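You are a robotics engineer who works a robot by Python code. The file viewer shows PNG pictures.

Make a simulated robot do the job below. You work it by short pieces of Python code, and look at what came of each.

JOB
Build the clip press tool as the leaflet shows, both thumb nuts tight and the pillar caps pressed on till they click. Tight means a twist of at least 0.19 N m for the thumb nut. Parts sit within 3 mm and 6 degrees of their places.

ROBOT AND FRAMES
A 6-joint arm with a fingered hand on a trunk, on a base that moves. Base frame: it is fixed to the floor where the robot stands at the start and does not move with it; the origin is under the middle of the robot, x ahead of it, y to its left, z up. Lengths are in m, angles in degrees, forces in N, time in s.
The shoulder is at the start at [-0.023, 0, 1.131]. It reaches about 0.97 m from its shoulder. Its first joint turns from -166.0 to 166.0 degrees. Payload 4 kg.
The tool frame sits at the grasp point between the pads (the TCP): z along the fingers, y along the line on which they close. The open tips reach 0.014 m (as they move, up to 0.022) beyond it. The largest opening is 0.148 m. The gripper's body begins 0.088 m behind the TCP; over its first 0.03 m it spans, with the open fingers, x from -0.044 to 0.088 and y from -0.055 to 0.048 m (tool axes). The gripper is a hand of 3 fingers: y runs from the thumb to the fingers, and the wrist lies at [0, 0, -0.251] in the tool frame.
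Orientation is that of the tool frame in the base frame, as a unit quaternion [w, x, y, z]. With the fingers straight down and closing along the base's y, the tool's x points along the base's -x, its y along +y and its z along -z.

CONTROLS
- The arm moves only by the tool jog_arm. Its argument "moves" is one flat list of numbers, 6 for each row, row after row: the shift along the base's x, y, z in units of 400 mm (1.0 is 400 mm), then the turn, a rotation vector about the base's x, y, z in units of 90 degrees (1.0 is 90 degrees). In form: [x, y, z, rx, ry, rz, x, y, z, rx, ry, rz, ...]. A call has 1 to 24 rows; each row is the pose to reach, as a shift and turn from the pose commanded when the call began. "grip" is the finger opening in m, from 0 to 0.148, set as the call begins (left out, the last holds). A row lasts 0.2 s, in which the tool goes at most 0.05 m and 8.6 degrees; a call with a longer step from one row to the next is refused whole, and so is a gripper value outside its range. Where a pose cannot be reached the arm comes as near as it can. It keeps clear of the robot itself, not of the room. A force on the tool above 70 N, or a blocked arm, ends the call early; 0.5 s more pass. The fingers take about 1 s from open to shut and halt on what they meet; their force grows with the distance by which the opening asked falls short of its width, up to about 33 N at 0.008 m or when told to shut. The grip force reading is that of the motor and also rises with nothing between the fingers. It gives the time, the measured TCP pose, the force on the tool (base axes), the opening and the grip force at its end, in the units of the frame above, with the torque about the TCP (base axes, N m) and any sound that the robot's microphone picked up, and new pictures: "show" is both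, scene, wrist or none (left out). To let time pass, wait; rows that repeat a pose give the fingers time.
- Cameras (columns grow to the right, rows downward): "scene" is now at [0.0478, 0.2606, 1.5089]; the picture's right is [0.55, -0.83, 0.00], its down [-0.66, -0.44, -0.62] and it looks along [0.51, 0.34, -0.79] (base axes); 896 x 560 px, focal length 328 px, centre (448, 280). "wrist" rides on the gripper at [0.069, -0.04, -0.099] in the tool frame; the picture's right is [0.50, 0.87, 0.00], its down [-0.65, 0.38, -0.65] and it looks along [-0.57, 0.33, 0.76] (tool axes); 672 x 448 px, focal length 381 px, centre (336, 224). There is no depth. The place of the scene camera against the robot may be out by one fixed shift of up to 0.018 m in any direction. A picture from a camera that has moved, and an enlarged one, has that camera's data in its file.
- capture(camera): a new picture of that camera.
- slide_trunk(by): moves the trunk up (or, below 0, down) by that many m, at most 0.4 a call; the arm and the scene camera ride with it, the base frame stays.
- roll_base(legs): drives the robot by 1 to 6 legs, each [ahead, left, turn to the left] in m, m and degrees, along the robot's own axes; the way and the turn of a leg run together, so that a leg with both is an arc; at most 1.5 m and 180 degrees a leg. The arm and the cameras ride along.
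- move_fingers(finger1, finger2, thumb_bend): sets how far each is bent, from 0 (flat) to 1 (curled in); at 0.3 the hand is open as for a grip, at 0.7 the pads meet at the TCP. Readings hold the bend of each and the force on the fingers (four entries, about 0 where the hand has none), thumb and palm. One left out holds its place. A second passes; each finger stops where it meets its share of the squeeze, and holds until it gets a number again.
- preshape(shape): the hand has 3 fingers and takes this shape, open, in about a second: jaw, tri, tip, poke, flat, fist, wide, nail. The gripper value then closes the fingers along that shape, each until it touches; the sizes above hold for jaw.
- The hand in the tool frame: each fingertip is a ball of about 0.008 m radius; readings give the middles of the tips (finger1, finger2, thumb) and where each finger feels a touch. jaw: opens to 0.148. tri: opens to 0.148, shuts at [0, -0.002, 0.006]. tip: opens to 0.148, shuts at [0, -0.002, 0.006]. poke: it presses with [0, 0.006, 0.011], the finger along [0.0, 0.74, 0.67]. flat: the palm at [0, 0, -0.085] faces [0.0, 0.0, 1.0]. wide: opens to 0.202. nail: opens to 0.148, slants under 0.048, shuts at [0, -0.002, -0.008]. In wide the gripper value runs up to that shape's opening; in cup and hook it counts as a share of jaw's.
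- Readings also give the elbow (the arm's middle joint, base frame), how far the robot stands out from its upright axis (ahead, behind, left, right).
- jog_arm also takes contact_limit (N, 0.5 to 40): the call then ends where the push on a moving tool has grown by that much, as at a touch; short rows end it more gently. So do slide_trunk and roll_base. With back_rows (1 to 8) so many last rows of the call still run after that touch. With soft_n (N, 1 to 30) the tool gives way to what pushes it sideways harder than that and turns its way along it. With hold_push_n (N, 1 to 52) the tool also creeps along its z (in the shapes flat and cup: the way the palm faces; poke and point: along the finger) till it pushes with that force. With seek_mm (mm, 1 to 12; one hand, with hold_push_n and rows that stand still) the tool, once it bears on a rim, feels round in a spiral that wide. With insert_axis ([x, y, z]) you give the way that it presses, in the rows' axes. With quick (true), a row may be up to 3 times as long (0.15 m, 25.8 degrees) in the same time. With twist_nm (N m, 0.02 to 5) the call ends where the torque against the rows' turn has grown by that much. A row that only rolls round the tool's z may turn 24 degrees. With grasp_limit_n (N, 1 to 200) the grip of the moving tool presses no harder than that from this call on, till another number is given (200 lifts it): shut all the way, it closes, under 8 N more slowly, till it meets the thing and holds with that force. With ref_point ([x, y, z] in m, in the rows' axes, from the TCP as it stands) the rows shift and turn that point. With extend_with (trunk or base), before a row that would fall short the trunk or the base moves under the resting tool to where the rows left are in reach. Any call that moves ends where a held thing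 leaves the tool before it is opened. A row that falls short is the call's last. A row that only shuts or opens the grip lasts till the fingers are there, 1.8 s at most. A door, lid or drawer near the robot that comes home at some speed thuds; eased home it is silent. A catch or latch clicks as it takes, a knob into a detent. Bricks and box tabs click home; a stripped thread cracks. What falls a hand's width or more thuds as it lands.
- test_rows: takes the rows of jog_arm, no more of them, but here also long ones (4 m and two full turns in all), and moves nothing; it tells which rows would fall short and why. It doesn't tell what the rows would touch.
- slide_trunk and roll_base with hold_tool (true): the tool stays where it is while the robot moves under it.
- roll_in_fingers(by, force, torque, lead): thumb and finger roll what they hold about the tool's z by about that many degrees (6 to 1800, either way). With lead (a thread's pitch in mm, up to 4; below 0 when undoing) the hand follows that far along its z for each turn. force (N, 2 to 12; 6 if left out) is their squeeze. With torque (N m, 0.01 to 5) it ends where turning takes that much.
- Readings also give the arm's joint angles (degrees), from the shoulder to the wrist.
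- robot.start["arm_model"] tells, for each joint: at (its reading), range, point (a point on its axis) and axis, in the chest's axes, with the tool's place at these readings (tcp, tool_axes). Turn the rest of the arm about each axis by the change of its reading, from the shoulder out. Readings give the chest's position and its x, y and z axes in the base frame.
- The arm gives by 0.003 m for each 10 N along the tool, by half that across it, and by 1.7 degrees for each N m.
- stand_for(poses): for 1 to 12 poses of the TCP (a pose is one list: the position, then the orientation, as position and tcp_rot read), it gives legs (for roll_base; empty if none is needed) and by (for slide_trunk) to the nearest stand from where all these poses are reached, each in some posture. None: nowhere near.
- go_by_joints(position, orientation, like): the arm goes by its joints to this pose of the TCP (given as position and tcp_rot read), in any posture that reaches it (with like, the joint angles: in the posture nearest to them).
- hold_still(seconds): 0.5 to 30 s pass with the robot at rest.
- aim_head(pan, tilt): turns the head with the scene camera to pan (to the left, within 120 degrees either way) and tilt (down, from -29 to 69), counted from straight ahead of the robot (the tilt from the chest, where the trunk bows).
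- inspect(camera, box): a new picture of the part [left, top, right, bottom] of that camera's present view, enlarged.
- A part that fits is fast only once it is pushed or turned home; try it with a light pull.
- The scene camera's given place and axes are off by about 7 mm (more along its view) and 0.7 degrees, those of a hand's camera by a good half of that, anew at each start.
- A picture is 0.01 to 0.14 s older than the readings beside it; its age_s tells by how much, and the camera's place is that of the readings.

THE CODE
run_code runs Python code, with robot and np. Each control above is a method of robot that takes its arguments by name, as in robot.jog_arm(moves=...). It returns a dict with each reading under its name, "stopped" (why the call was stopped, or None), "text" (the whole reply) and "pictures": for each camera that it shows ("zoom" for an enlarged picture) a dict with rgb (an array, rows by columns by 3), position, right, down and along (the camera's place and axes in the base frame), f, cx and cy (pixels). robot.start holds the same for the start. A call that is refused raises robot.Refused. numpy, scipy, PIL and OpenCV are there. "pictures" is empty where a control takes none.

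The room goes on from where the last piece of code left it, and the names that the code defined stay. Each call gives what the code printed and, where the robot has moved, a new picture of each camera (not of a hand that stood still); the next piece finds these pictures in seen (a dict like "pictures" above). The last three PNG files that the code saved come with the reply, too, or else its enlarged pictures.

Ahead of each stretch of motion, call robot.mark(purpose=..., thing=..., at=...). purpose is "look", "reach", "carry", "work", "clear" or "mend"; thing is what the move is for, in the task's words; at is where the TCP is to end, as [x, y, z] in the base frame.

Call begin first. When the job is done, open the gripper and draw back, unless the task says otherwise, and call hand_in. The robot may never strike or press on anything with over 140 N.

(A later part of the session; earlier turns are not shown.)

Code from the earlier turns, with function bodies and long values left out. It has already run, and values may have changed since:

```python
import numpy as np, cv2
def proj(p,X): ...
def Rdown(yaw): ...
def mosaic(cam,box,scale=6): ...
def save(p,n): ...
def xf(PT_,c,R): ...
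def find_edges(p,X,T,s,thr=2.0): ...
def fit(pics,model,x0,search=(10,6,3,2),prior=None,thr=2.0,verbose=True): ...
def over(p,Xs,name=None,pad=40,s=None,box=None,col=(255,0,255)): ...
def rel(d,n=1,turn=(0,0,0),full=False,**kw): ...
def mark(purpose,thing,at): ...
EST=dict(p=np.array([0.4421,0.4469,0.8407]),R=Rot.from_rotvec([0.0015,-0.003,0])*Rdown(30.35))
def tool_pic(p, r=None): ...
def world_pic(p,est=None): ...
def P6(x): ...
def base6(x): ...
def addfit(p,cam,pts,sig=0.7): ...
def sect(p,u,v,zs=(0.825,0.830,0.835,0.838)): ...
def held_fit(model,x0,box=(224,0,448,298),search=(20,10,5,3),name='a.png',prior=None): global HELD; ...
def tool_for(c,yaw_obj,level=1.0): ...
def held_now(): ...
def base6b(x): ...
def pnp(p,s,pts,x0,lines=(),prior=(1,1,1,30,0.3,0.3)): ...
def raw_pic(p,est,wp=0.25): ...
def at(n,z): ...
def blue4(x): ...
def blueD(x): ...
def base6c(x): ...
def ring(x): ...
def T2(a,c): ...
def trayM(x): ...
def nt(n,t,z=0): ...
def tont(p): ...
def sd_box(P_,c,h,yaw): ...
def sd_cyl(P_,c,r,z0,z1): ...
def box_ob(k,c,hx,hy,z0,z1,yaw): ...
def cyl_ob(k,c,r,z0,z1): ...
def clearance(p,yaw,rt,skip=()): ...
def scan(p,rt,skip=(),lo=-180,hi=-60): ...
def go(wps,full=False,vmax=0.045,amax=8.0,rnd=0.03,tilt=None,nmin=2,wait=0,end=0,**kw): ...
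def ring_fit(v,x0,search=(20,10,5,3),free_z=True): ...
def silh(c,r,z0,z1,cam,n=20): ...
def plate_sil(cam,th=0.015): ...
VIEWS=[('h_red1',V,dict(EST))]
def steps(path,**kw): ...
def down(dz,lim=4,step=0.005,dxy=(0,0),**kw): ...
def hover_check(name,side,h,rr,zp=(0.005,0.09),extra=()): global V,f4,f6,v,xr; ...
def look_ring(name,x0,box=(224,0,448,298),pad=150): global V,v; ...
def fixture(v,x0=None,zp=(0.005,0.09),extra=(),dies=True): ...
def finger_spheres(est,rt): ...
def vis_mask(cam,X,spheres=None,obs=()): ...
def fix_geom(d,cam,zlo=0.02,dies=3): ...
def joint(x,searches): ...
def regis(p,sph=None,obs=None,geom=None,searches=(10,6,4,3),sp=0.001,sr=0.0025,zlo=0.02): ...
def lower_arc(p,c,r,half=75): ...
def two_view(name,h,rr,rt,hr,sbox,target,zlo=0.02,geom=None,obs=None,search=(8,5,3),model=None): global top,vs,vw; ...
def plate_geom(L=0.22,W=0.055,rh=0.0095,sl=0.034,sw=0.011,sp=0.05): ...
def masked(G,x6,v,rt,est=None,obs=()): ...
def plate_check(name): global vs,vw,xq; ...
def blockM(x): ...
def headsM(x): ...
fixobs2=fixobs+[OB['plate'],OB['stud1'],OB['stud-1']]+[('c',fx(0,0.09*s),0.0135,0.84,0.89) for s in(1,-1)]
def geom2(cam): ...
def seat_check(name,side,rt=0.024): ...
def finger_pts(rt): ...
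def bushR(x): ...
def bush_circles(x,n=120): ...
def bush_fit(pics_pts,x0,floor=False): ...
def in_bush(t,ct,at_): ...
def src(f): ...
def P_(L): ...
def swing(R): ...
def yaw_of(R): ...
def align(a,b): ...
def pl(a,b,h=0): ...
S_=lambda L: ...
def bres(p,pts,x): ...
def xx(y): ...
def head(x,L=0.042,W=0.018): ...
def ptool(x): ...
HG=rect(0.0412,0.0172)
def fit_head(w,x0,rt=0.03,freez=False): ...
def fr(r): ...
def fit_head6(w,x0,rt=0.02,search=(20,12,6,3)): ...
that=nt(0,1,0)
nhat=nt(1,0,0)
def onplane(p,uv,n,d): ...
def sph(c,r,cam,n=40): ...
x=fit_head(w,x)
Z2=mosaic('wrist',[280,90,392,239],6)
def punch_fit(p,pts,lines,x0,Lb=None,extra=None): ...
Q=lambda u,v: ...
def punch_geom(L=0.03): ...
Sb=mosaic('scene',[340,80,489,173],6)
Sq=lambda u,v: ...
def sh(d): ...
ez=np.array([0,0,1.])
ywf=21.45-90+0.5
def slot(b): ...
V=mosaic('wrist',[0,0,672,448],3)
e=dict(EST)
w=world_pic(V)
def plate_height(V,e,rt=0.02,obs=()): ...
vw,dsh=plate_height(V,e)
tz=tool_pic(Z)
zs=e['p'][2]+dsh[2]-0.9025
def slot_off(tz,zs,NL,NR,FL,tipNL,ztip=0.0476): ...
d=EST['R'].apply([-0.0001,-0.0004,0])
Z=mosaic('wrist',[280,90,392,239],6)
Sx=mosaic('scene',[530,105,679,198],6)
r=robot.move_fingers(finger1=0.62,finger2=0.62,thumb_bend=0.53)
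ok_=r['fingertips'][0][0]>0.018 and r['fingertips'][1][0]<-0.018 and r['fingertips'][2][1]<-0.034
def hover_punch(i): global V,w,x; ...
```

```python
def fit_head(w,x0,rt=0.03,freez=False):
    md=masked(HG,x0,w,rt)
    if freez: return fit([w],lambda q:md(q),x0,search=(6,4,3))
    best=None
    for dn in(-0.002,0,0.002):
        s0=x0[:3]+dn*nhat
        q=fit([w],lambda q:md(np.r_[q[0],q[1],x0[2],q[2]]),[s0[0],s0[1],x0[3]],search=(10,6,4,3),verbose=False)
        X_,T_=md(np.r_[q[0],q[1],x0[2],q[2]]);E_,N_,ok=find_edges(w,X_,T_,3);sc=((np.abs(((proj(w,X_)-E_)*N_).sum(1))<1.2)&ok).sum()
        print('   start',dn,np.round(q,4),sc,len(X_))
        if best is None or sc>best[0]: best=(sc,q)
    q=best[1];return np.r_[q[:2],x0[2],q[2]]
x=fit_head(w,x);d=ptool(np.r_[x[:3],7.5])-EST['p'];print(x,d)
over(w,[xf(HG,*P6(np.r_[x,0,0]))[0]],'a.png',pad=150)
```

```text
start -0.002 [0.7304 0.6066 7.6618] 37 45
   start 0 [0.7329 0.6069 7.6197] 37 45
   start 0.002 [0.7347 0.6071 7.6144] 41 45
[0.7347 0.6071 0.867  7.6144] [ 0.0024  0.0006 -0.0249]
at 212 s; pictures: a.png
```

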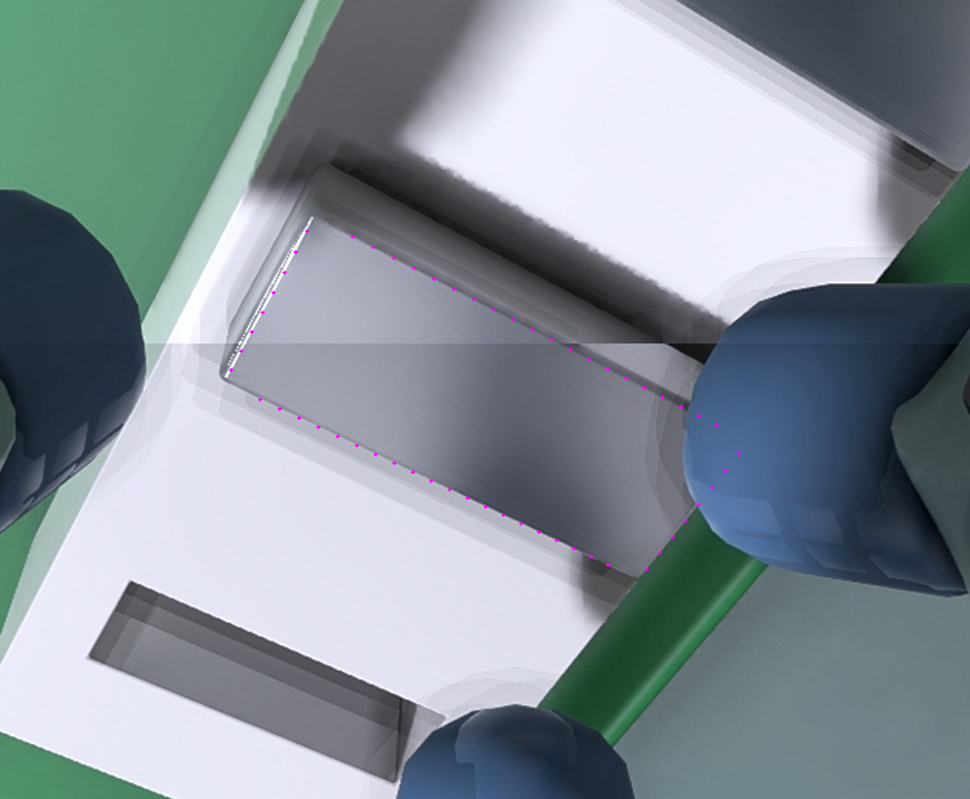

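```python
def grab_punch(d,tgt):
    global Z,Sb
    r=down(EST['p'][2]-0.8715,lim=2.5,step=0.004,dxy=d[:2]);fr(r)
    r=rel([0,0,0],n=2,grip=0.0,grasp_limit_n=12);fr(r)
    ff=r['finger forces']
    if min(ff[0],ff[1],ff[4])>5 and abs(r['mean force'][2])<4:
        mark('carry','T punch to its slot',np.r_[slot(tgt)[:2],0.921])
        r=rel([0,0,0.042],n=6);fr(r)
    Z=mosaic('wrist',[280,90,392,239],6);save(np.concatenate([Z2['rgb'],Z['rgb']],1),'a.png')
    Sb=mosaic('scene',[320,80,469,173],6);save(cv2.resize(Sb['rgb'][200:480,220:520],None,fx=3,fy=3,interpolation=cv2.INTER_CUBIC),'b.png')
grab_punch(d+0.0005*nhat,0)
```

```text
t 213.2 p [0.7416 0.606  0.8713] yaw -82.46 zax [0.0026 0.003 ] F [0.5, 0.0, -0.1] T [0.01, 0.0, -0.02] w 0.0393 g 0.6 stop None
    {'touch': [None, [-0.0192, 0.0105, 0.0148], None]}
    tips [[0.0194, 0.0108, 0.0055], [-0.0202, 0.0114, 0.0055], [0.0003, -0.0388, 0.0054]] ff [0.1, 0.9, 0.1, 0.0, 0.1, 0.0] bend [0.62, 0.62, 0.53] J [-15.8, 65.6, 0.0, 38.0, -2.0, 69.4, 8.9]
    meas-est mm [ 0.7 -0.7 -0.2] deg [ 0.16 -0.14  0.03]
    went 20.6 of 20.4 mm
   F [0.5, 0.0, -0.1] ff [0.1, 0.9, 0.1, 0.0, 0.1, 0.0] bend [0.62, 0.62, 0.53] tips [[0.0194, 0.0108, 0.0055], [-0.0202, 0.0114, 0.0055], [0.0003, -0.0388, 0.0054]] touch [None, [-0.0192, 0.0105, 0.0148], None] g 0.6 p [0.7416, 0.606, 0.8713]
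t 214.1 p [0.7415 0.6061 0.8708] yaw -82.46 zax [0.0026 0.003 ] F [0.1, -0.7, 0.4] T [0.02, -0.02, 0.03] w 0.0369 g 12.4 stop None
    {'mean force': [-0.05, -0.38, 1.18], 'touch': [[0.0105, 0.0088, 0.0065], [-0.009, 0.0075, 0.0058], [0.0016, -0.0277, 0.0056]]}
    meas-est mm [ 0.4 -0.5 -0.7] deg [ 0.12 -0.11  0.03]
   F [0.1, -0.7, 0.4] ff [3.7, 3.3, 0.1, 0.0, 3.5, 0.0] bend [0.65, 0.65, 0.55] tips [[0.0143, 0.0088, 0.0064], [-0.0148, 0.0085, 0.0063], [0.0001, -0.0345, 0.0058]] touch [[0.0105, 0.0088, 0.0065], [-0.009, 0.0075, 0.0058], [0.0016, -0.0277, 0.0056]] g 12.4 p [0.7415, 0.6061, 0.8708]
at 214 s; pictures: scene, wrist, a.png, b.png
```

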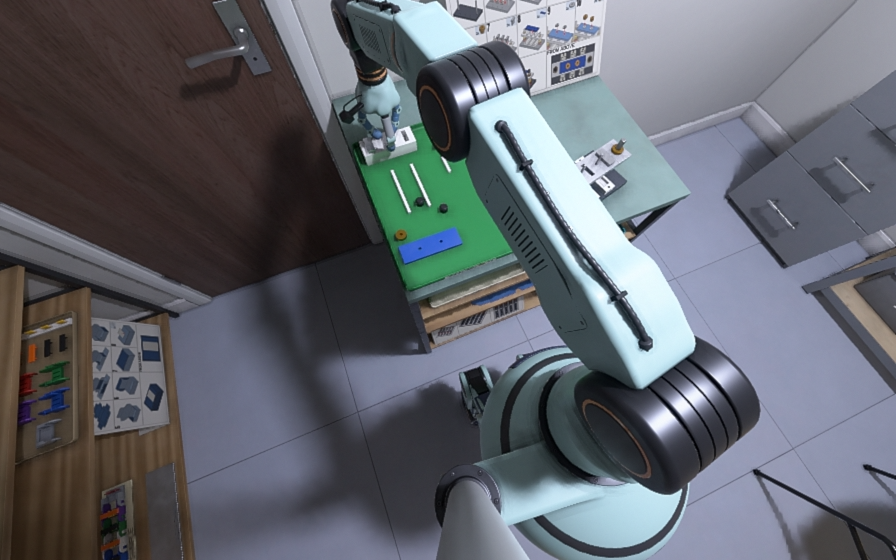

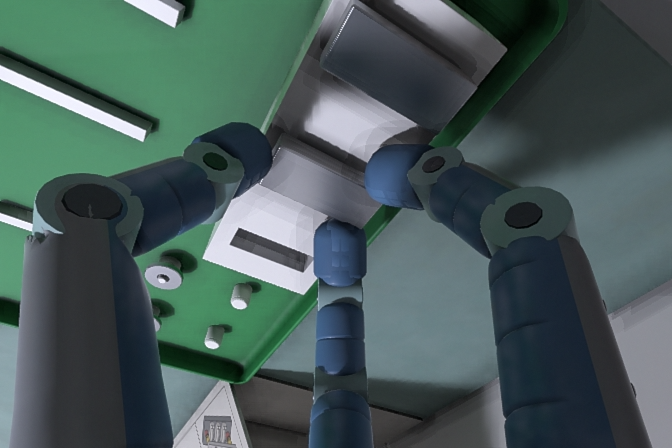

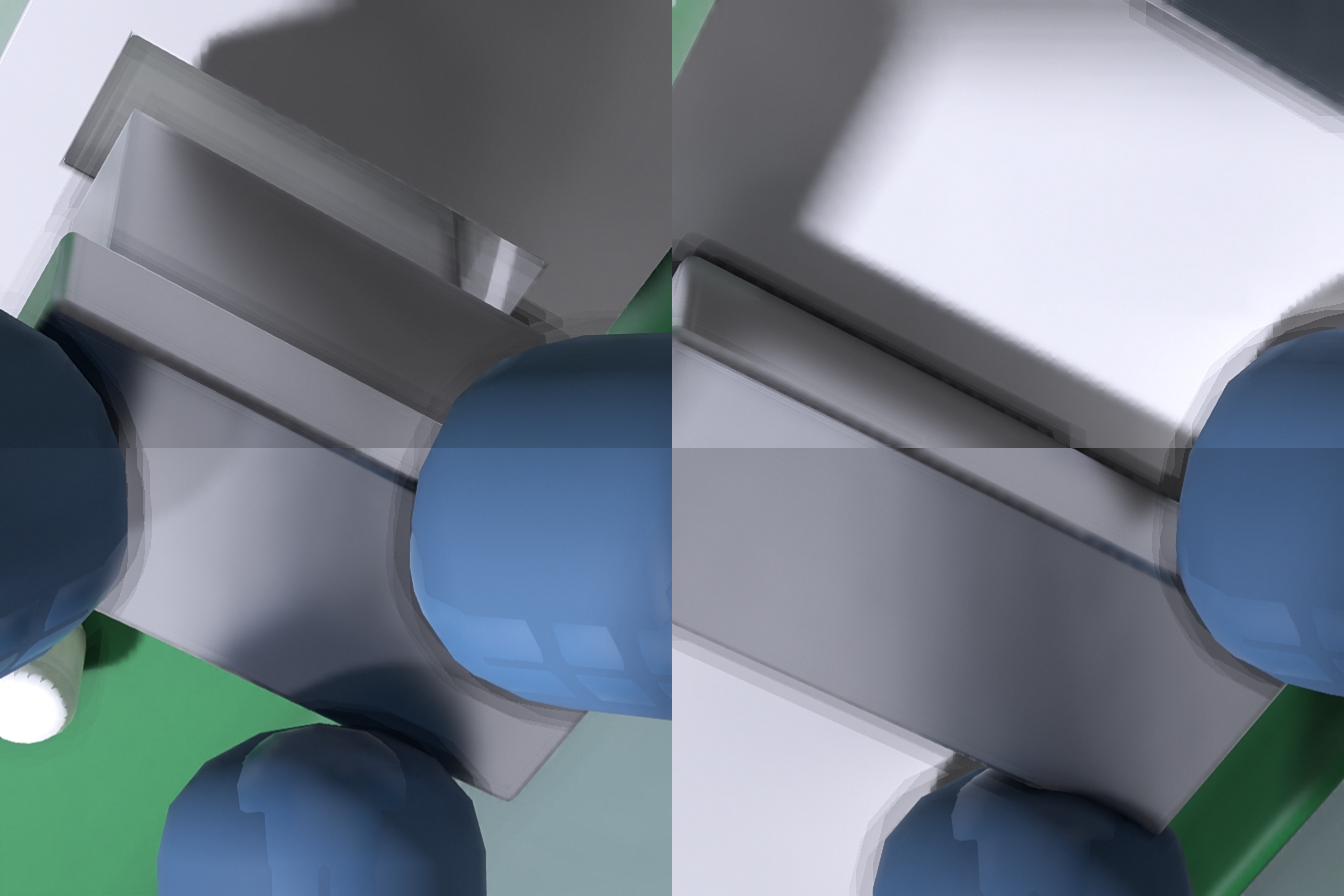

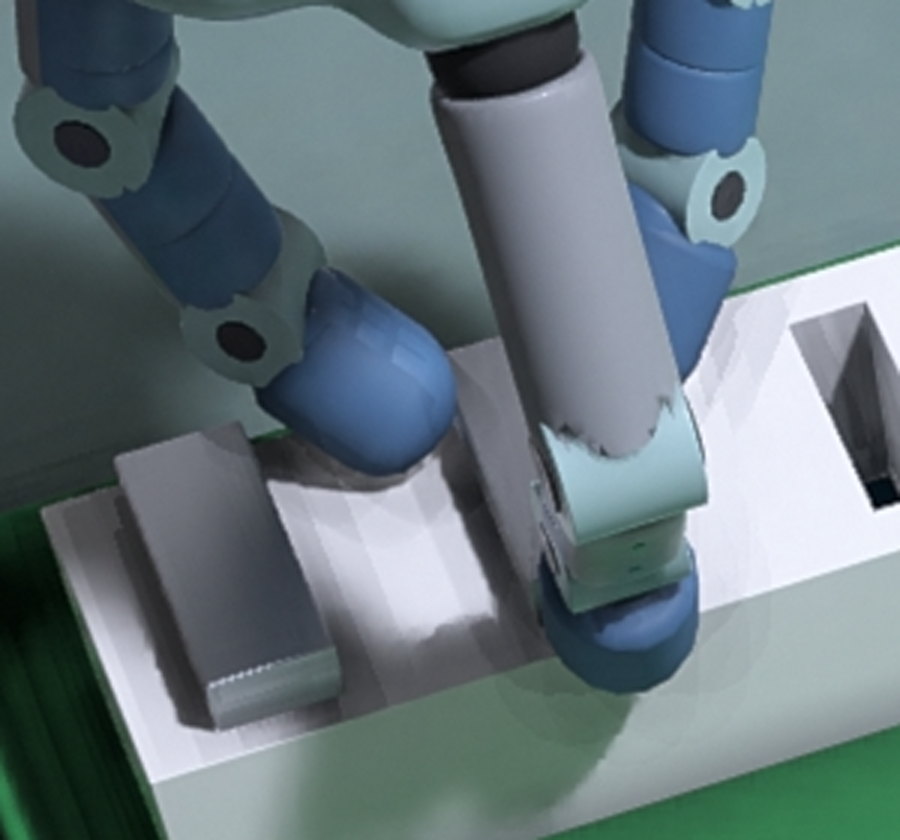

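```python
r=rel([0,0,0],n=2);fr(r)
def lift_punch(tgt):
    global Z,Sb
    mark('carry','T punch to its slot',np.r_[slot(tgt)[:2],0.921])
    r=rel([0,0,0.042],n=6);fr(r)
    Z=mosaic('wrist',[280,90,392,239],6);save(np.concatenate([Z2['rgb'],Z['rgb']],1),'a.png')
    Sb=mosaic('scene',[320,80,469,173],6);save(cv2.resize(Sb['rgb'][200:480,220:520],None,fx=3,fy=3,interpolation=cv2.INTER_CUBIC),'b.png')
ff=r['finger forces']
if min(ff[0],ff[1],ff[4])>5: lift_punch(0)
else: save(Z,'a.png')
```

```text
t 214.6 p [0.74   0.6072 0.8711] yaw -82.46 zax [-0.0002  0.0028] F [-2.1, 0.0, -0.1] T [-0.01, 0.0, 0.04] w 0.0355 g 11.6 stop None
    {'mean force': [-1.58, -0.39, 0.03], 'touch': [[0.0088, 0.0073, 0.0065], [-0.0085, 0.0073, 0.0053], [-0.0004, -0.0272, 0.0064]]}
    meas-est mm [-1.1  0.7 -0.2] deg [0.09 0.07 0.02]
   F [-2.1, 0.0, -0.1] ff [8.8, 8.7, 0.0, 0.0, 10.2, 0.0] bend [0.66, 0.66, 0.56] tips [[0.0148, 0.0081, 0.0049], [-0.0137, 0.0073, 0.0046], [-0.0003, -0.0334, 0.006]] touch [[0.0088, 0.0073, 0.0065], [-0.0085, 0.0073, 0.0053], [-0.0004, -0.0272, 0.0064]] g 11.6 p [0.74, 0.6072, 0.8711]
t 216.3 p [0.7415 0.6059 0.9136] yaw -82.46 zax [0.0026 0.003 ] F [0.6, 0.0, -1.6] T [0.01, -0.03, 0.0] w 0.0311 g 11.8 stop None
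    {'touch': [[0.0089, 0.0076, 0.0129], [-0.01, 0.0071, 0.013], [0.0, -0.0265, 0.0114]]}
    meas-est mm [ 0.6 -0.7  0.3] deg [ 0.08 -0.1   0.02]
   F [0.6, 0.0, -1.6] ff [7.6, 7.7, 0.0, 0.0, 4.5, 0.1] bend [0.68, 0.68, 0.58] tips [[0.0129, 0.0044, 0.0037], [-0.0131, 0.0045, 0.0036], [-0.0006, -0.0259, 0.0038]] touch [[0.0089, 0.0076, 0.0129], [-0.01, 0.0071, 0.013], [0.0, -0.0265, 0.0114]] g 11.8 p [0.7415, 0.6059, 0.9136]
at 216 s; pictures: scene, wrist, a.png, b.png
```

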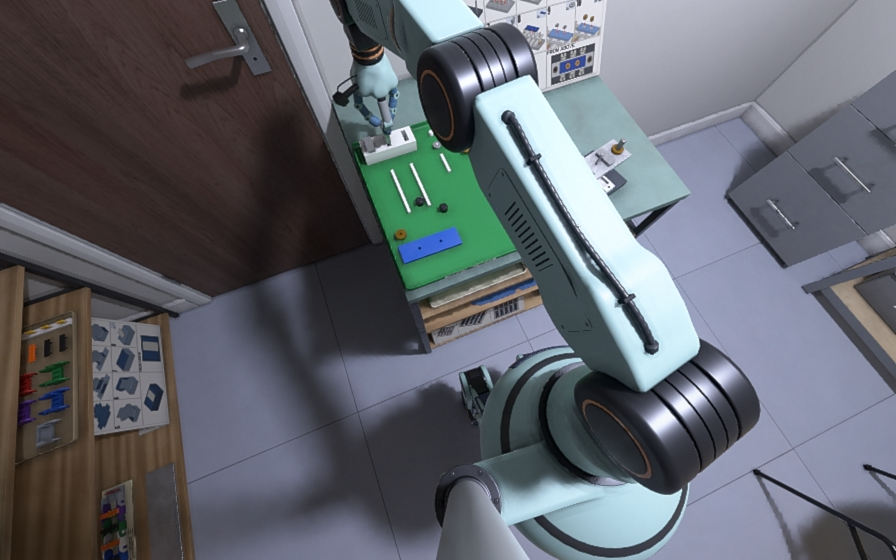

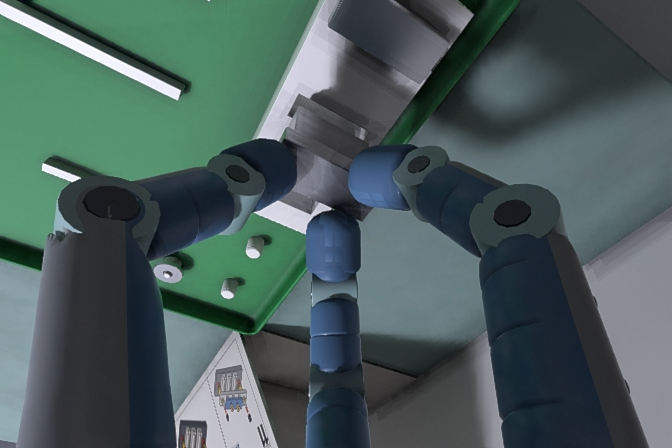

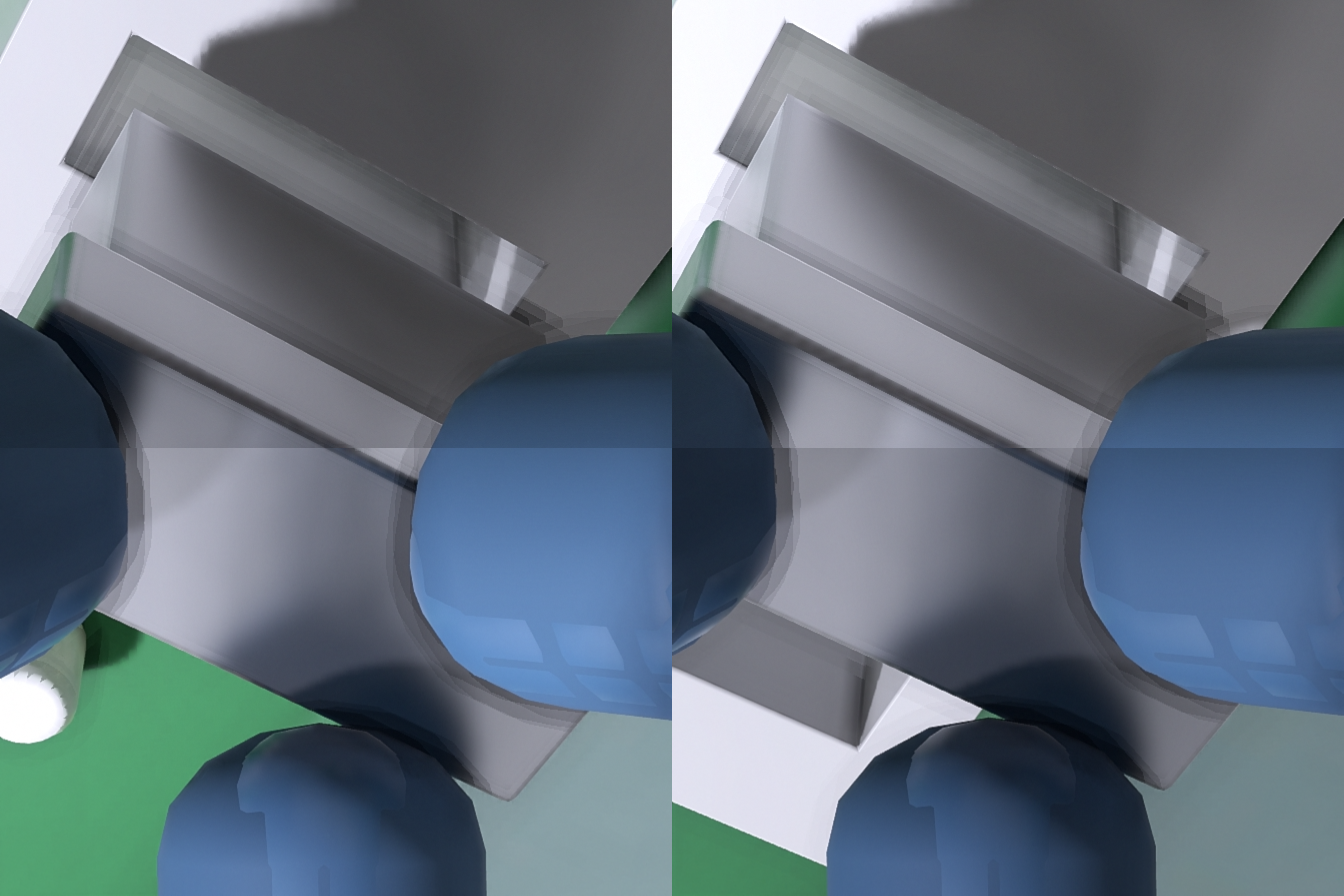

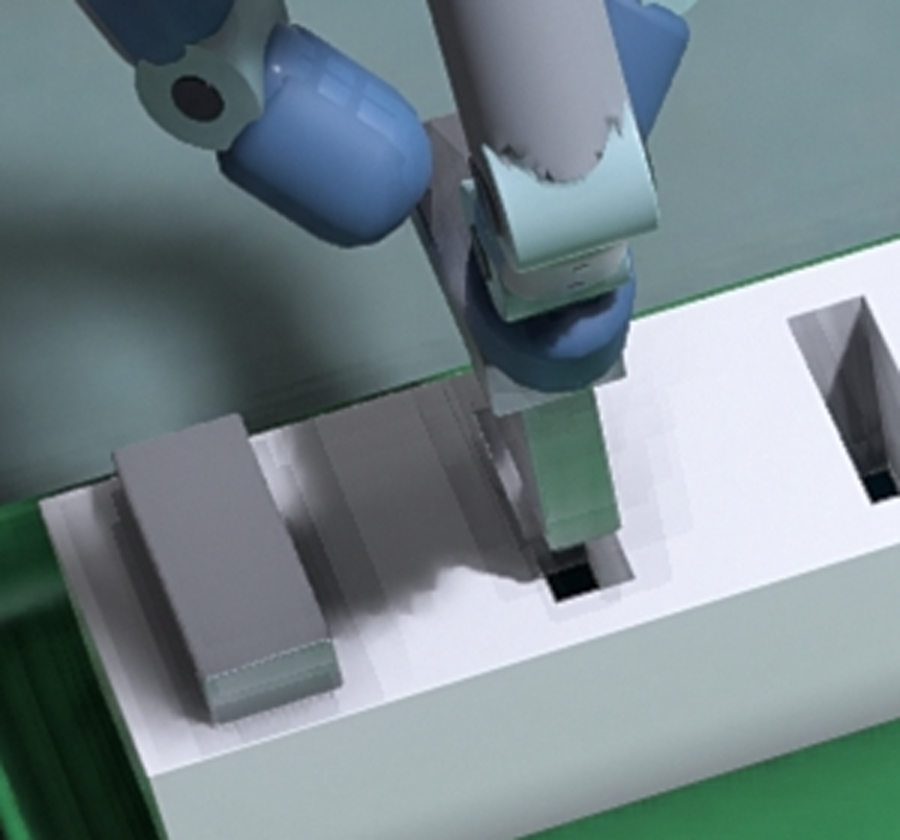

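```python
def carry_punch(b,tipNL):
    global V,e,w,Z,zs,tz
    T_=onplane(tool_pic(Z),tipNL,ez,0.0476)+np.array([-0.00475,0.0167,0]);print('tip centre',T_)
    pt=slot(b)+[0,0,0.004]-Rdown(ywf).apply(T_)
    r=go([(EST['p']+[0,0,0.06],yaw_of(EST['R'])),(pt+[0.035,0.02,0.045],ywf),(pt+[0,0,0.015],ywf),(pt,ywf)],vmax=0.036);fr(r)
    V=mosaic('wrist',[0,0,672,448],3);e=dict(EST);w=world_pic(V);VIEWS.append(('pslot',V,e))
    Z=mosaic('wrist',[280,90,392,239],6);tz=tool_pic(Z)
    vw,dsh=plate_height(V,e);zs=e['p'][2]+dsh[2]-0.9025;print('plate z in tool',zs)
    save(cv2.resize(Z['rgb'][0:400,0:672],None,fx=2,fy=2,interpolation=cv2.INTER_CUBIC),'a.png')
    over(vw,[vw['X']],'b.png',box=[500,0,1600,700],s=1)
carry_punch(0,(117,95))
```

```text
tip centre [ 0.0011 -0.0062  0.0476]
t 220.2 p [0.5082 0.2011 0.9541] yaw -68.14 zax [-0.0011 -0.0017] F [-0.5, 0.5, -1.2] T [0.0, 0.0, -0.02] w 0.0311 g 12.0 stop None
    {'touch': [[0.0087, 0.0064, 0.0129], [-0.0087, 0.0058, 0.0129], [0.0, -0.0261, 0.012]]}
    meas-est mm [1.2 0.1 0. ] deg [-0.1   0.06 -0.09]
   F [-0.5, 0.5, -1.2] ff [7.5, 7.4, 0.0, 0.0, 3.1, 0.0] bend [0.68, 0.68, 0.58] tips [[0.0129, 0.0044, 0.0037], [-0.0121, 0.0045, 0.0038], [-0.0006, -0.0259, 0.0038]] touch [[0.0087, 0.0064, 0.0129], [-0.0087, 0.0058, 0.0129], [0.0, -0.0261, 0.012]] g 12.0 p [0.5082, 0.2011, 0.9541]
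  regis n 274 med 0.78 shift mm [0.3 0.  0.5] rot mrad [-1.9  0.4 -2. ]
plate z in tool 0.05211360157419909
at 220 s; pictures: scene, wrist, a.png, b.png
```

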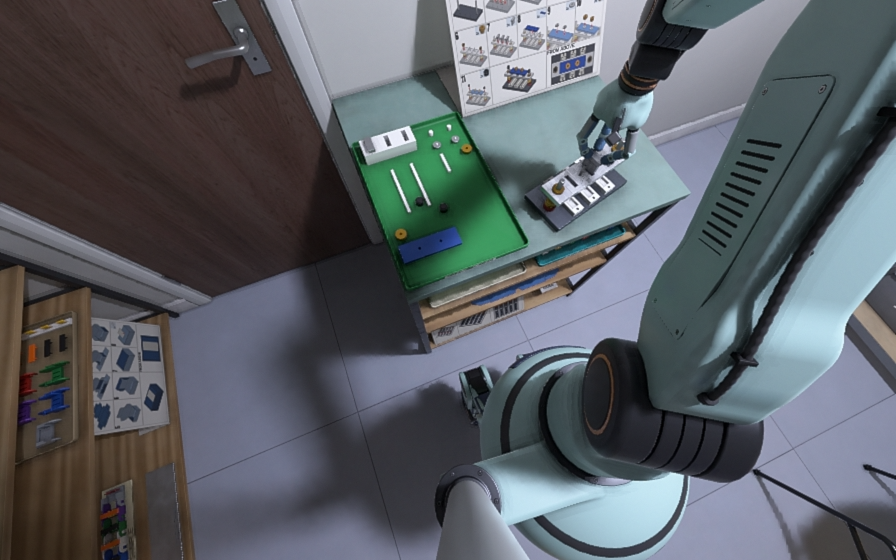

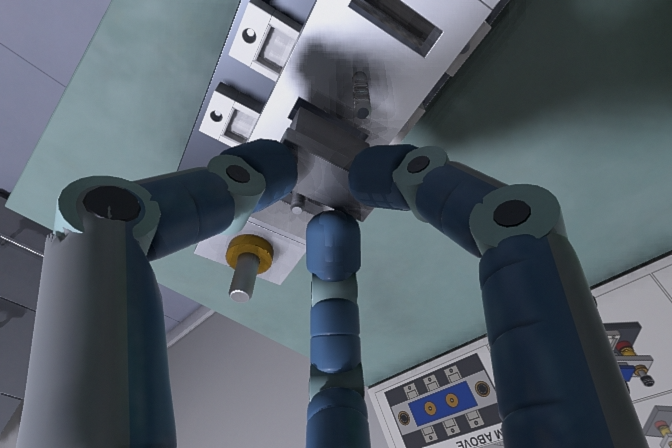

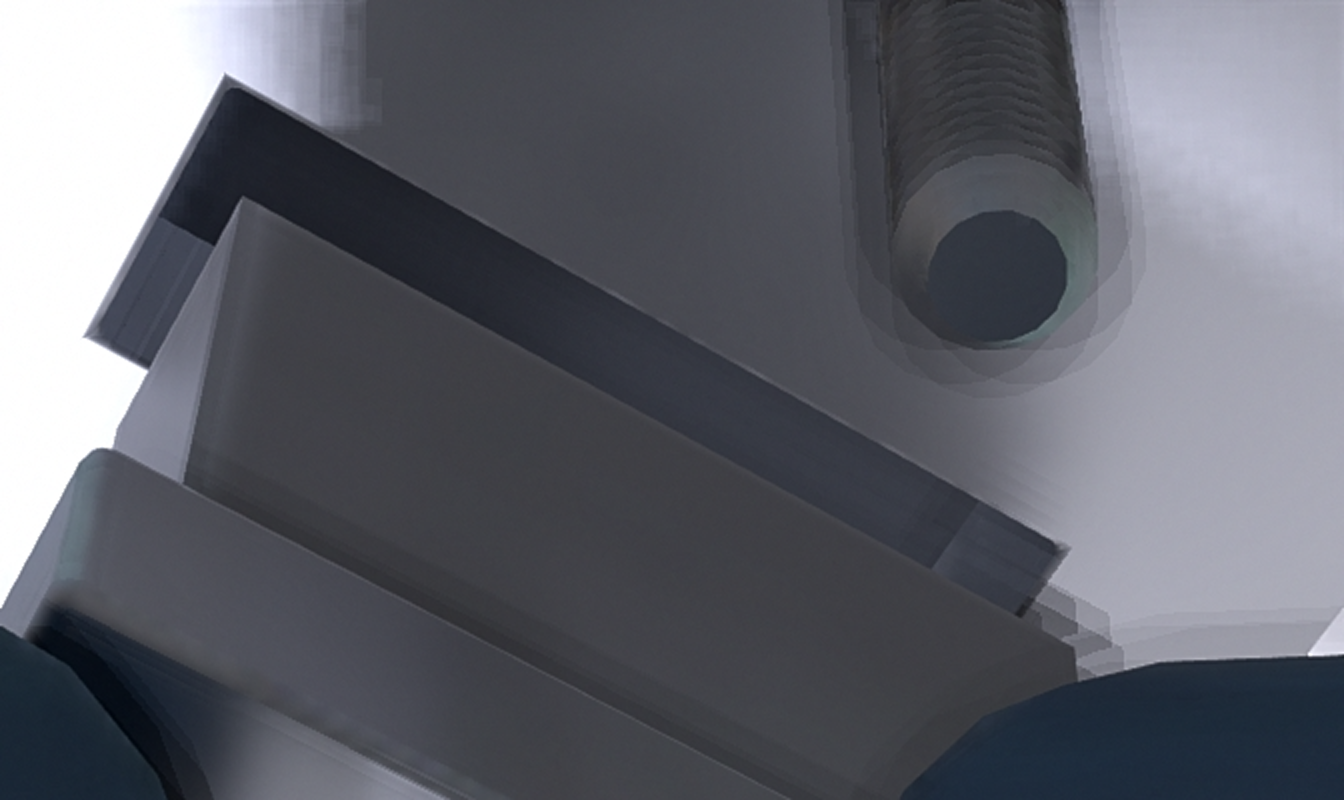

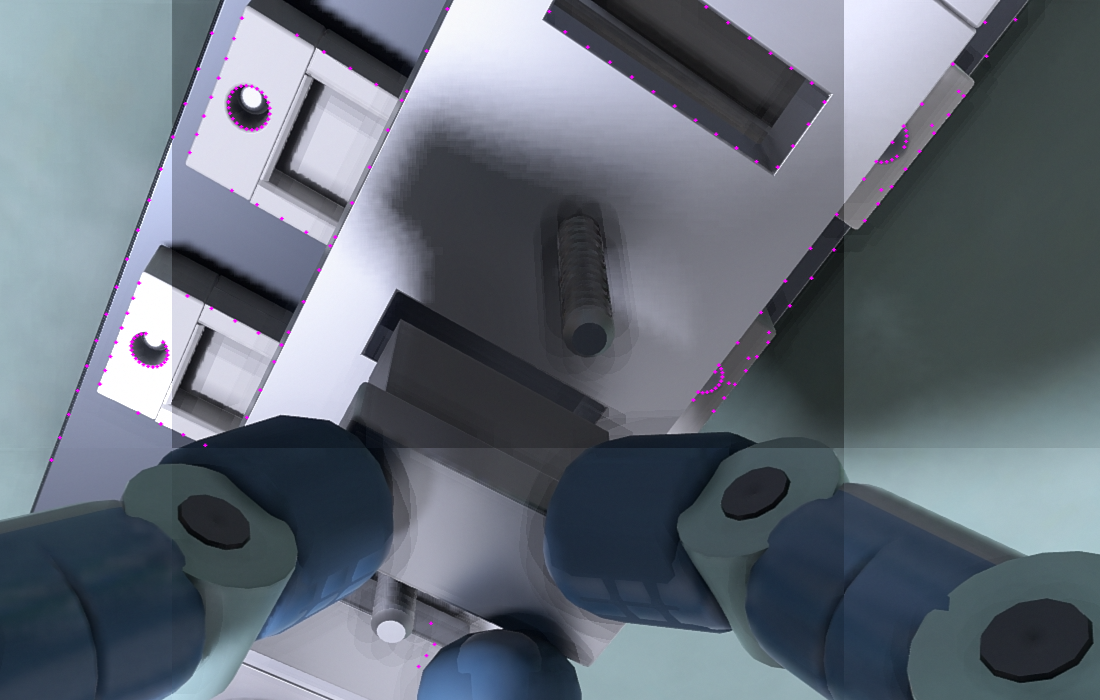

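```python
o=slot_off(tz,zs,(227/2,77/2),(86/2,335/2),(1067/2,547/2),(244/2,196/2));print(o*1000)
def insert_punch(o):
    global Z
    d=EST['R'].apply([o[0],o[1],0])
    r=down(0.0335,lim=3,step=0.004,dxy=d[:2]);fr(r)
    Z=mosaic('wrist',[280,90,392,239],6);save(Z,'a.png')
    return r
if np.abs(o[:2]).max()<0.002: r=insert_punch(o)
```

```text
slot 35.2 x 11.2 ang -0.66 centre [ 1.67 -6.81 52.11] tip centre [ 1.12 -5.77 47.6 ]
[ 0.5544 -1.0492  4.5136]
t 222.5 p [0.5067 0.2017 0.9216] yaw -68.14 zax [-0.0006 -0.0044] F [0.9, -1.5, -1.2] T [0.0, -0.01, 0.0] w 0.0311 g 12.2 stop None
    {'touch': [[0.009, 0.0071, 0.013], [-0.009, 0.0062, 0.0129], [-0.0016, -0.0265, 0.0117]]}
    tips [[0.0129, 0.0044, 0.0037], [-0.0138, 0.0034, 0.0038], [-0.0006, -0.0259, 0.0038]] ff [7.0, 8.3, 0.0, 0.1, 3.2, 0.0] bend [0.68, 0.68, 0.58] J [26.0, 28.4, 0.0, 106.2, 4.7, 38.8, -51.3]
    meas-est mm [0.6 0.5 1. ] deg [-0.24  0.02 -0.07]
    went 32.5 of 33.5 mm
   F [0.9, -1.5, -1.2] ff [7.0, 8.3, 0.0, 0.1, 3.2, 0.0] bend [0.68, 0.68, 0.58] tips [[0.0129, 0.0044, 0.0037], [-0.0138, 0.0034, 0.0038], [-0.0006, -0.0259, 0.0038]] touch [[0.009, 0.0071, 0.013], [-0.009, 0.0062, 0.0129], [-0.0016, -0.0265, 0.0117]] g 12.2 p [0.5067, 0.2017, 0.9216]
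at 222 s; pictures: scene, wrist, a.png
```

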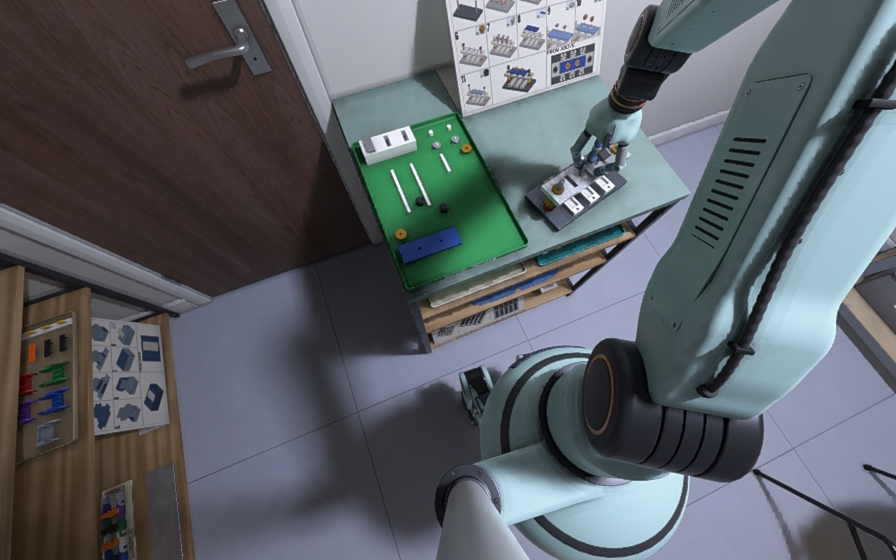

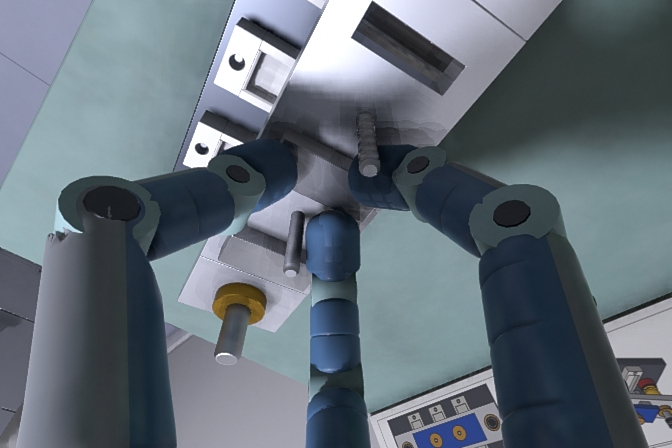

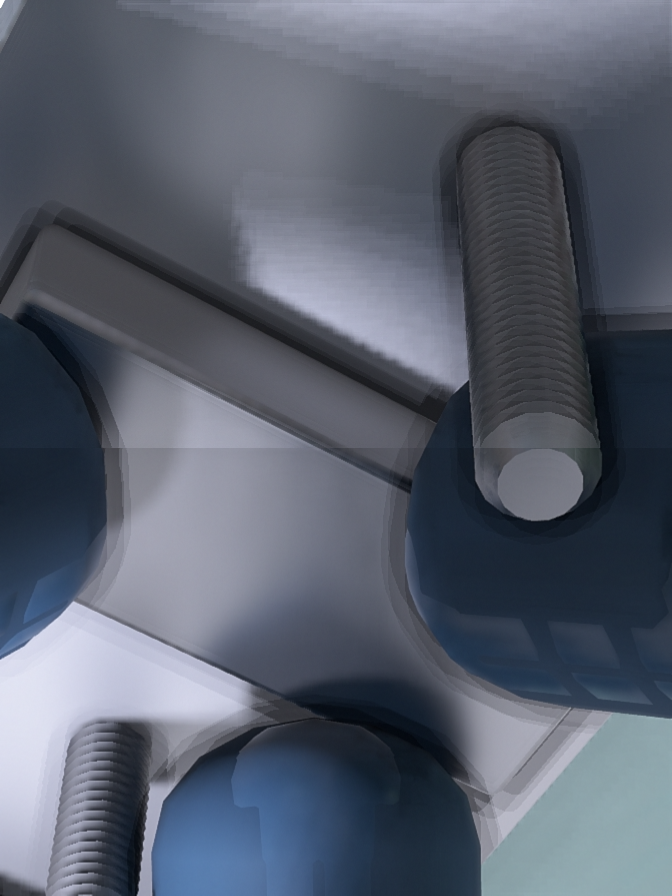

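```python
mark('clear','T punch in the centre slot',EST['p']+[0,0,0.05])
r=robot.move_fingers(finger1=0.62,finger2=0.62,thumb_bend=0.53);fr(r)
ok_=r['fingertips'][0][0]>0.018 and r['fingertips'][1][0]<-0.018 and r['fingertips'][2][1]<-0.034
def hover_punch(i):
    global V,w,x,d
    x=np.r_[np.array([0.7395,0.5622,0.867])+0.045*i*that,7.5];p=ptool(x)
    mark('reach','T punch',np.r_[p[:2],0.8713])
    r=go([(np.r_[EST['p'][:2],0.985],yaw_of(EST['R'])),(np.r_[p[:2]+[-0.015,-0.03],0.945],-82.5),(np.r_[p[:2],0.892],-82.5)]);fr(r)
    V=mosaic('wrist',[0,0,672,448],3);w=world_pic(V);VIEWS.append(('p%dhover'%i,V,dict(EST)))
    x=fit_head(w,x);d=ptool(np.r_[x[:3],7.5])-EST['p'];print(x,d,EST['p'])
    over(w,[xf(HG,*P6(np.r_[x,0,0]))[0]],'a.png',pad=150)
if ok_: hover_punch(2)
```

```text
F [-0.7, -0.2, 0.5] ff [0.0, 0.0, 0.0, 0.1, 0.0, 0.0] bend [0.62, 0.62, 0.53] tips [[0.0195, 0.0114, 0.0052], [-0.0198, 0.0109, 0.0064], [0.0004, -0.0396, 0.0055]] touch None g 0.0 p [0.5067, 0.2018, 0.9216]
t 227.0 p [0.7337 0.6506 0.8908] yaw -82.46 zax [-0.0041 -0.0017] F [0.0, 0.1, -0.4] T [-0.02, -0.02, 0.0] w 0.0385 g 0.1 stop None
    meas-est mm [ 0.1 -0.4 -1.2] deg [-0.1   0.24  0.04]
   F [0.0, 0.1, -0.4] ff [0.0, 0.1, 0.0, 0.1, 0.1, 0.0] bend [0.62, 0.62, 0.53] tips [[0.0195, 0.0114, 0.0052], [-0.0198, 0.0109, 0.0064], [0.0004, -0.0396, 0.0055]] touch None g 0.1 p [0.7337, 0.6506, 0.8908]
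   start -0.002 [0.7256 0.6504 7.3538] 37 45
   start 0 [0.7281 0.6507 7.4175] 37 45
   start 0.002 [0.7299 0.6509 7.443 ] 41 45
[0.7299 0.6509 0.867  7.443 ] [ 0.002  -0.0004 -0.0248] [0.7336 0.6509 0.8918]
at 227 s; pictures: scene, wrist, a.png
```

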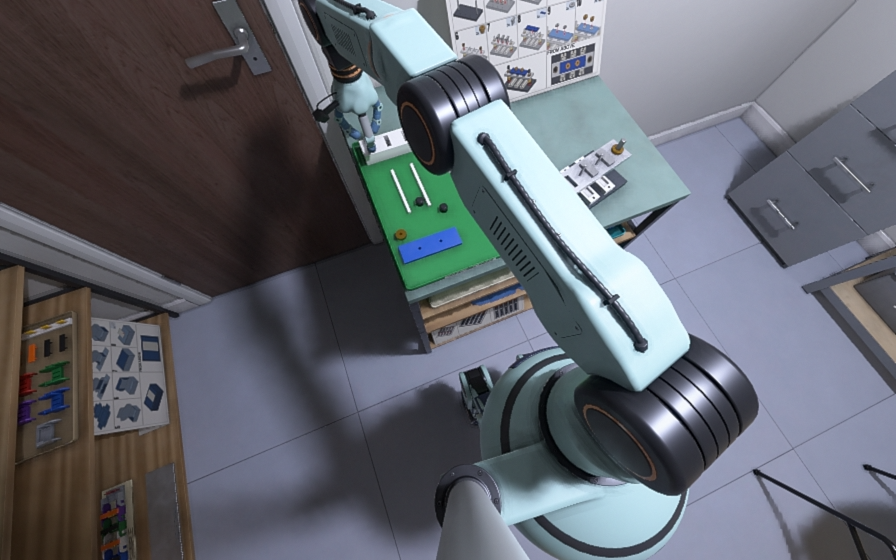

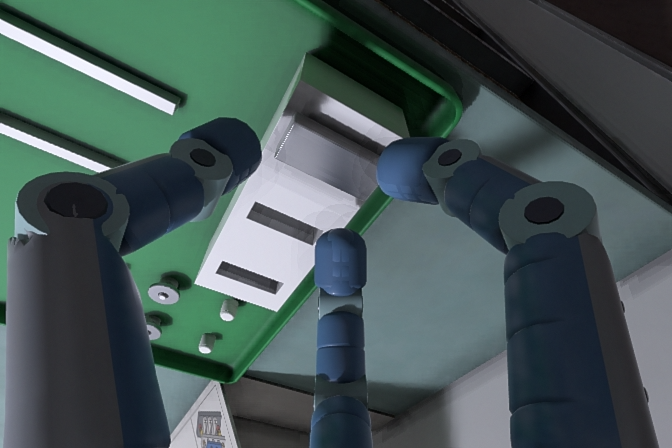

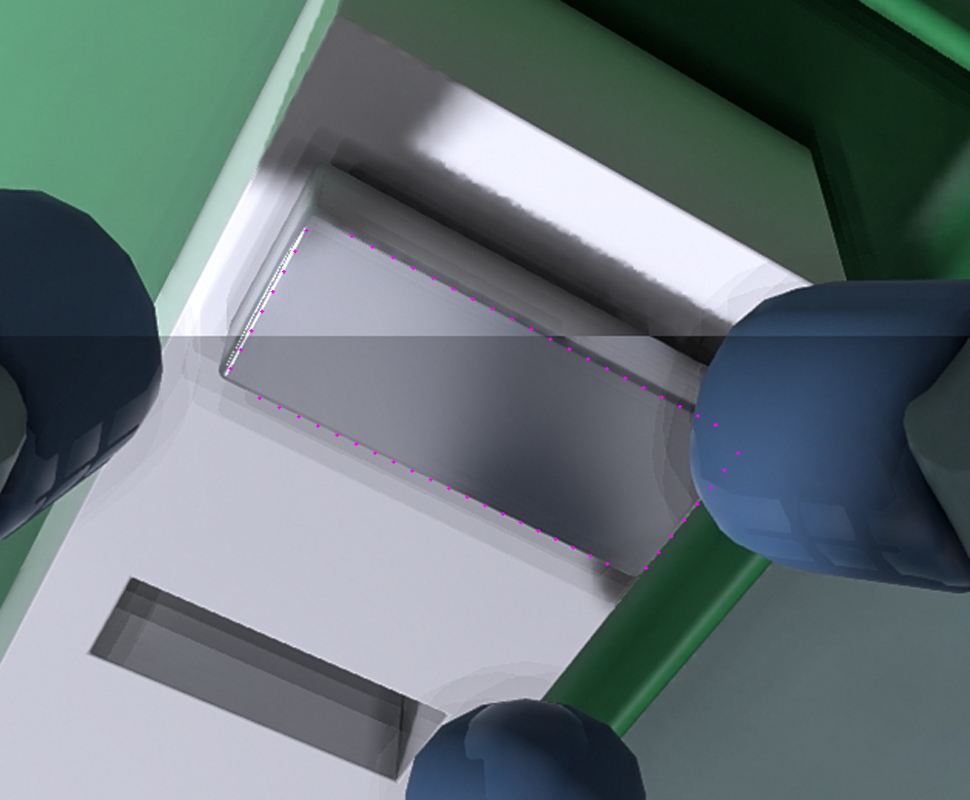

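```python
dd=d+0.0003*nhat
r=down(EST['p'][2]-0.8715,lim=2.5,step=0.004,dxy=dd[:2]);fr(r)
r=rel([0,0,0],n=5,grip=0.0,grasp_limit_n=12);fr(r)
ff=r['finger forces']
if min(ff[0],ff[1],ff[4])>5 and abs(r['mean force'][2])<4: lift_punch(0.05)
else: save(mosaic('wrist',[280,90,392,239],6),'a.png')
```

```text
t 228.6 p [0.7371 0.65   0.8721] yaw -82.46 zax [-0.0013 -0.0015] F [0.8, 0.1, 0.2] T [-0.02, -0.03, 0.02] w 0.0385 g 0.1 stop None
    tips [[0.0195, 0.0114, 0.0052], [-0.0198, 0.0109, 0.0064], [0.0004, -0.0396, 0.0055]] ff [0.0, 0.0, 0.1, 0.0, 0.0, 0.0] bend [0.62, 0.62, 0.53] J [-19.3, 69.5, 0.0, 29.9, -2.4, 73.9, 12.3]
    meas-est mm [ 1.2 -0.5  0.6] deg [-0.07  0.03  0.03]
    went 19.7 of 20.3 mm
   F [0.8, 0.1, 0.2] ff [0.0, 0.0, 0.1, 0.0, 0.0, 0.0] bend [0.62, 0.62, 0.53] tips [[0.0195, 0.0114, 0.0052], [-0.0198, 0.0109, 0.0064], [0.0004, -0.0396, 0.0055]] touch None g 0.1 p [0.7371, 0.65, 0.8721]
t 230.1 p [0.7368 0.6501 0.8724] yaw -82.46 zax [-0.0013 -0.0015] F [-0.8, -0.3, 0.4] T [-0.01, 0.01, 0.03] w 0.0362 g 8.8 stop None
    {'mean force': [-0.34, 0.19, -0.01], 'touch': [[0.0097, 0.0077, 0.0065], [-0.008, 0.0069, 0.0068], [0.0004, -0.0288, 0.0075]]}
    meas-est mm [ 0.7 -0.3  0.8] deg [-0.05  0.02  0.03]
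   F [-0.8, -0.3, 0.4] ff [6.1, 5.6, 0.1, 0.0, 5.7, 0.0] bend [0.65, 0.67, 0.56] tips [[0.0158, 0.0082, 0.0051], [-0.0131, 0.0078, 0.0052], [0.0001, -0.0331, 0.0043]] touch [[0.0097, 0.0077, 0.0065], [-0.008, 0.0069, 0.0068], [0.0004, -0.0288, 0.0075]] g 8.8 p [0.7368, 0.6501, 0.8724]
t 231.6 p [0.7356 0.6494 0.9131] yaw -82.30 zax [0. 0.] F [-0.8, 0.3, -1.4] T [-0.03, -0.01, 0.0] w 0.0318 g 12.1 stop None
    {'touch': [[0.0104, 0.0075, 0.0131], [-0.0083, 0.0067, 0.0123], [-0.0016, -0.0294, 0.0129]]}
    meas-est mm [-0.7 -0.9 -0.7] deg [ 0.04 -0.06  0.18]
   F [-0.8, 0.3, -1.4] ff [8.0, 7.9, 0.0, 0.1, 4.2, 0.1] bend [0.67, 0.68, 0.58] tips [[0.0133, 0.005, 0.0042], [-0.0119, 0.0044, 0.0044], [-0.0002, -0.027, 0.0043]] touch [[0.0104, 0.0075, 0.0131], [-0.0083, 0.0067, 0.0123], [-0.0016, -0.0294, 0.0129]] g 12.1 p [0.7356, 0.6494, 0.9131]
at 232 s; pictures: scene, wrist, a.png, b.png
```

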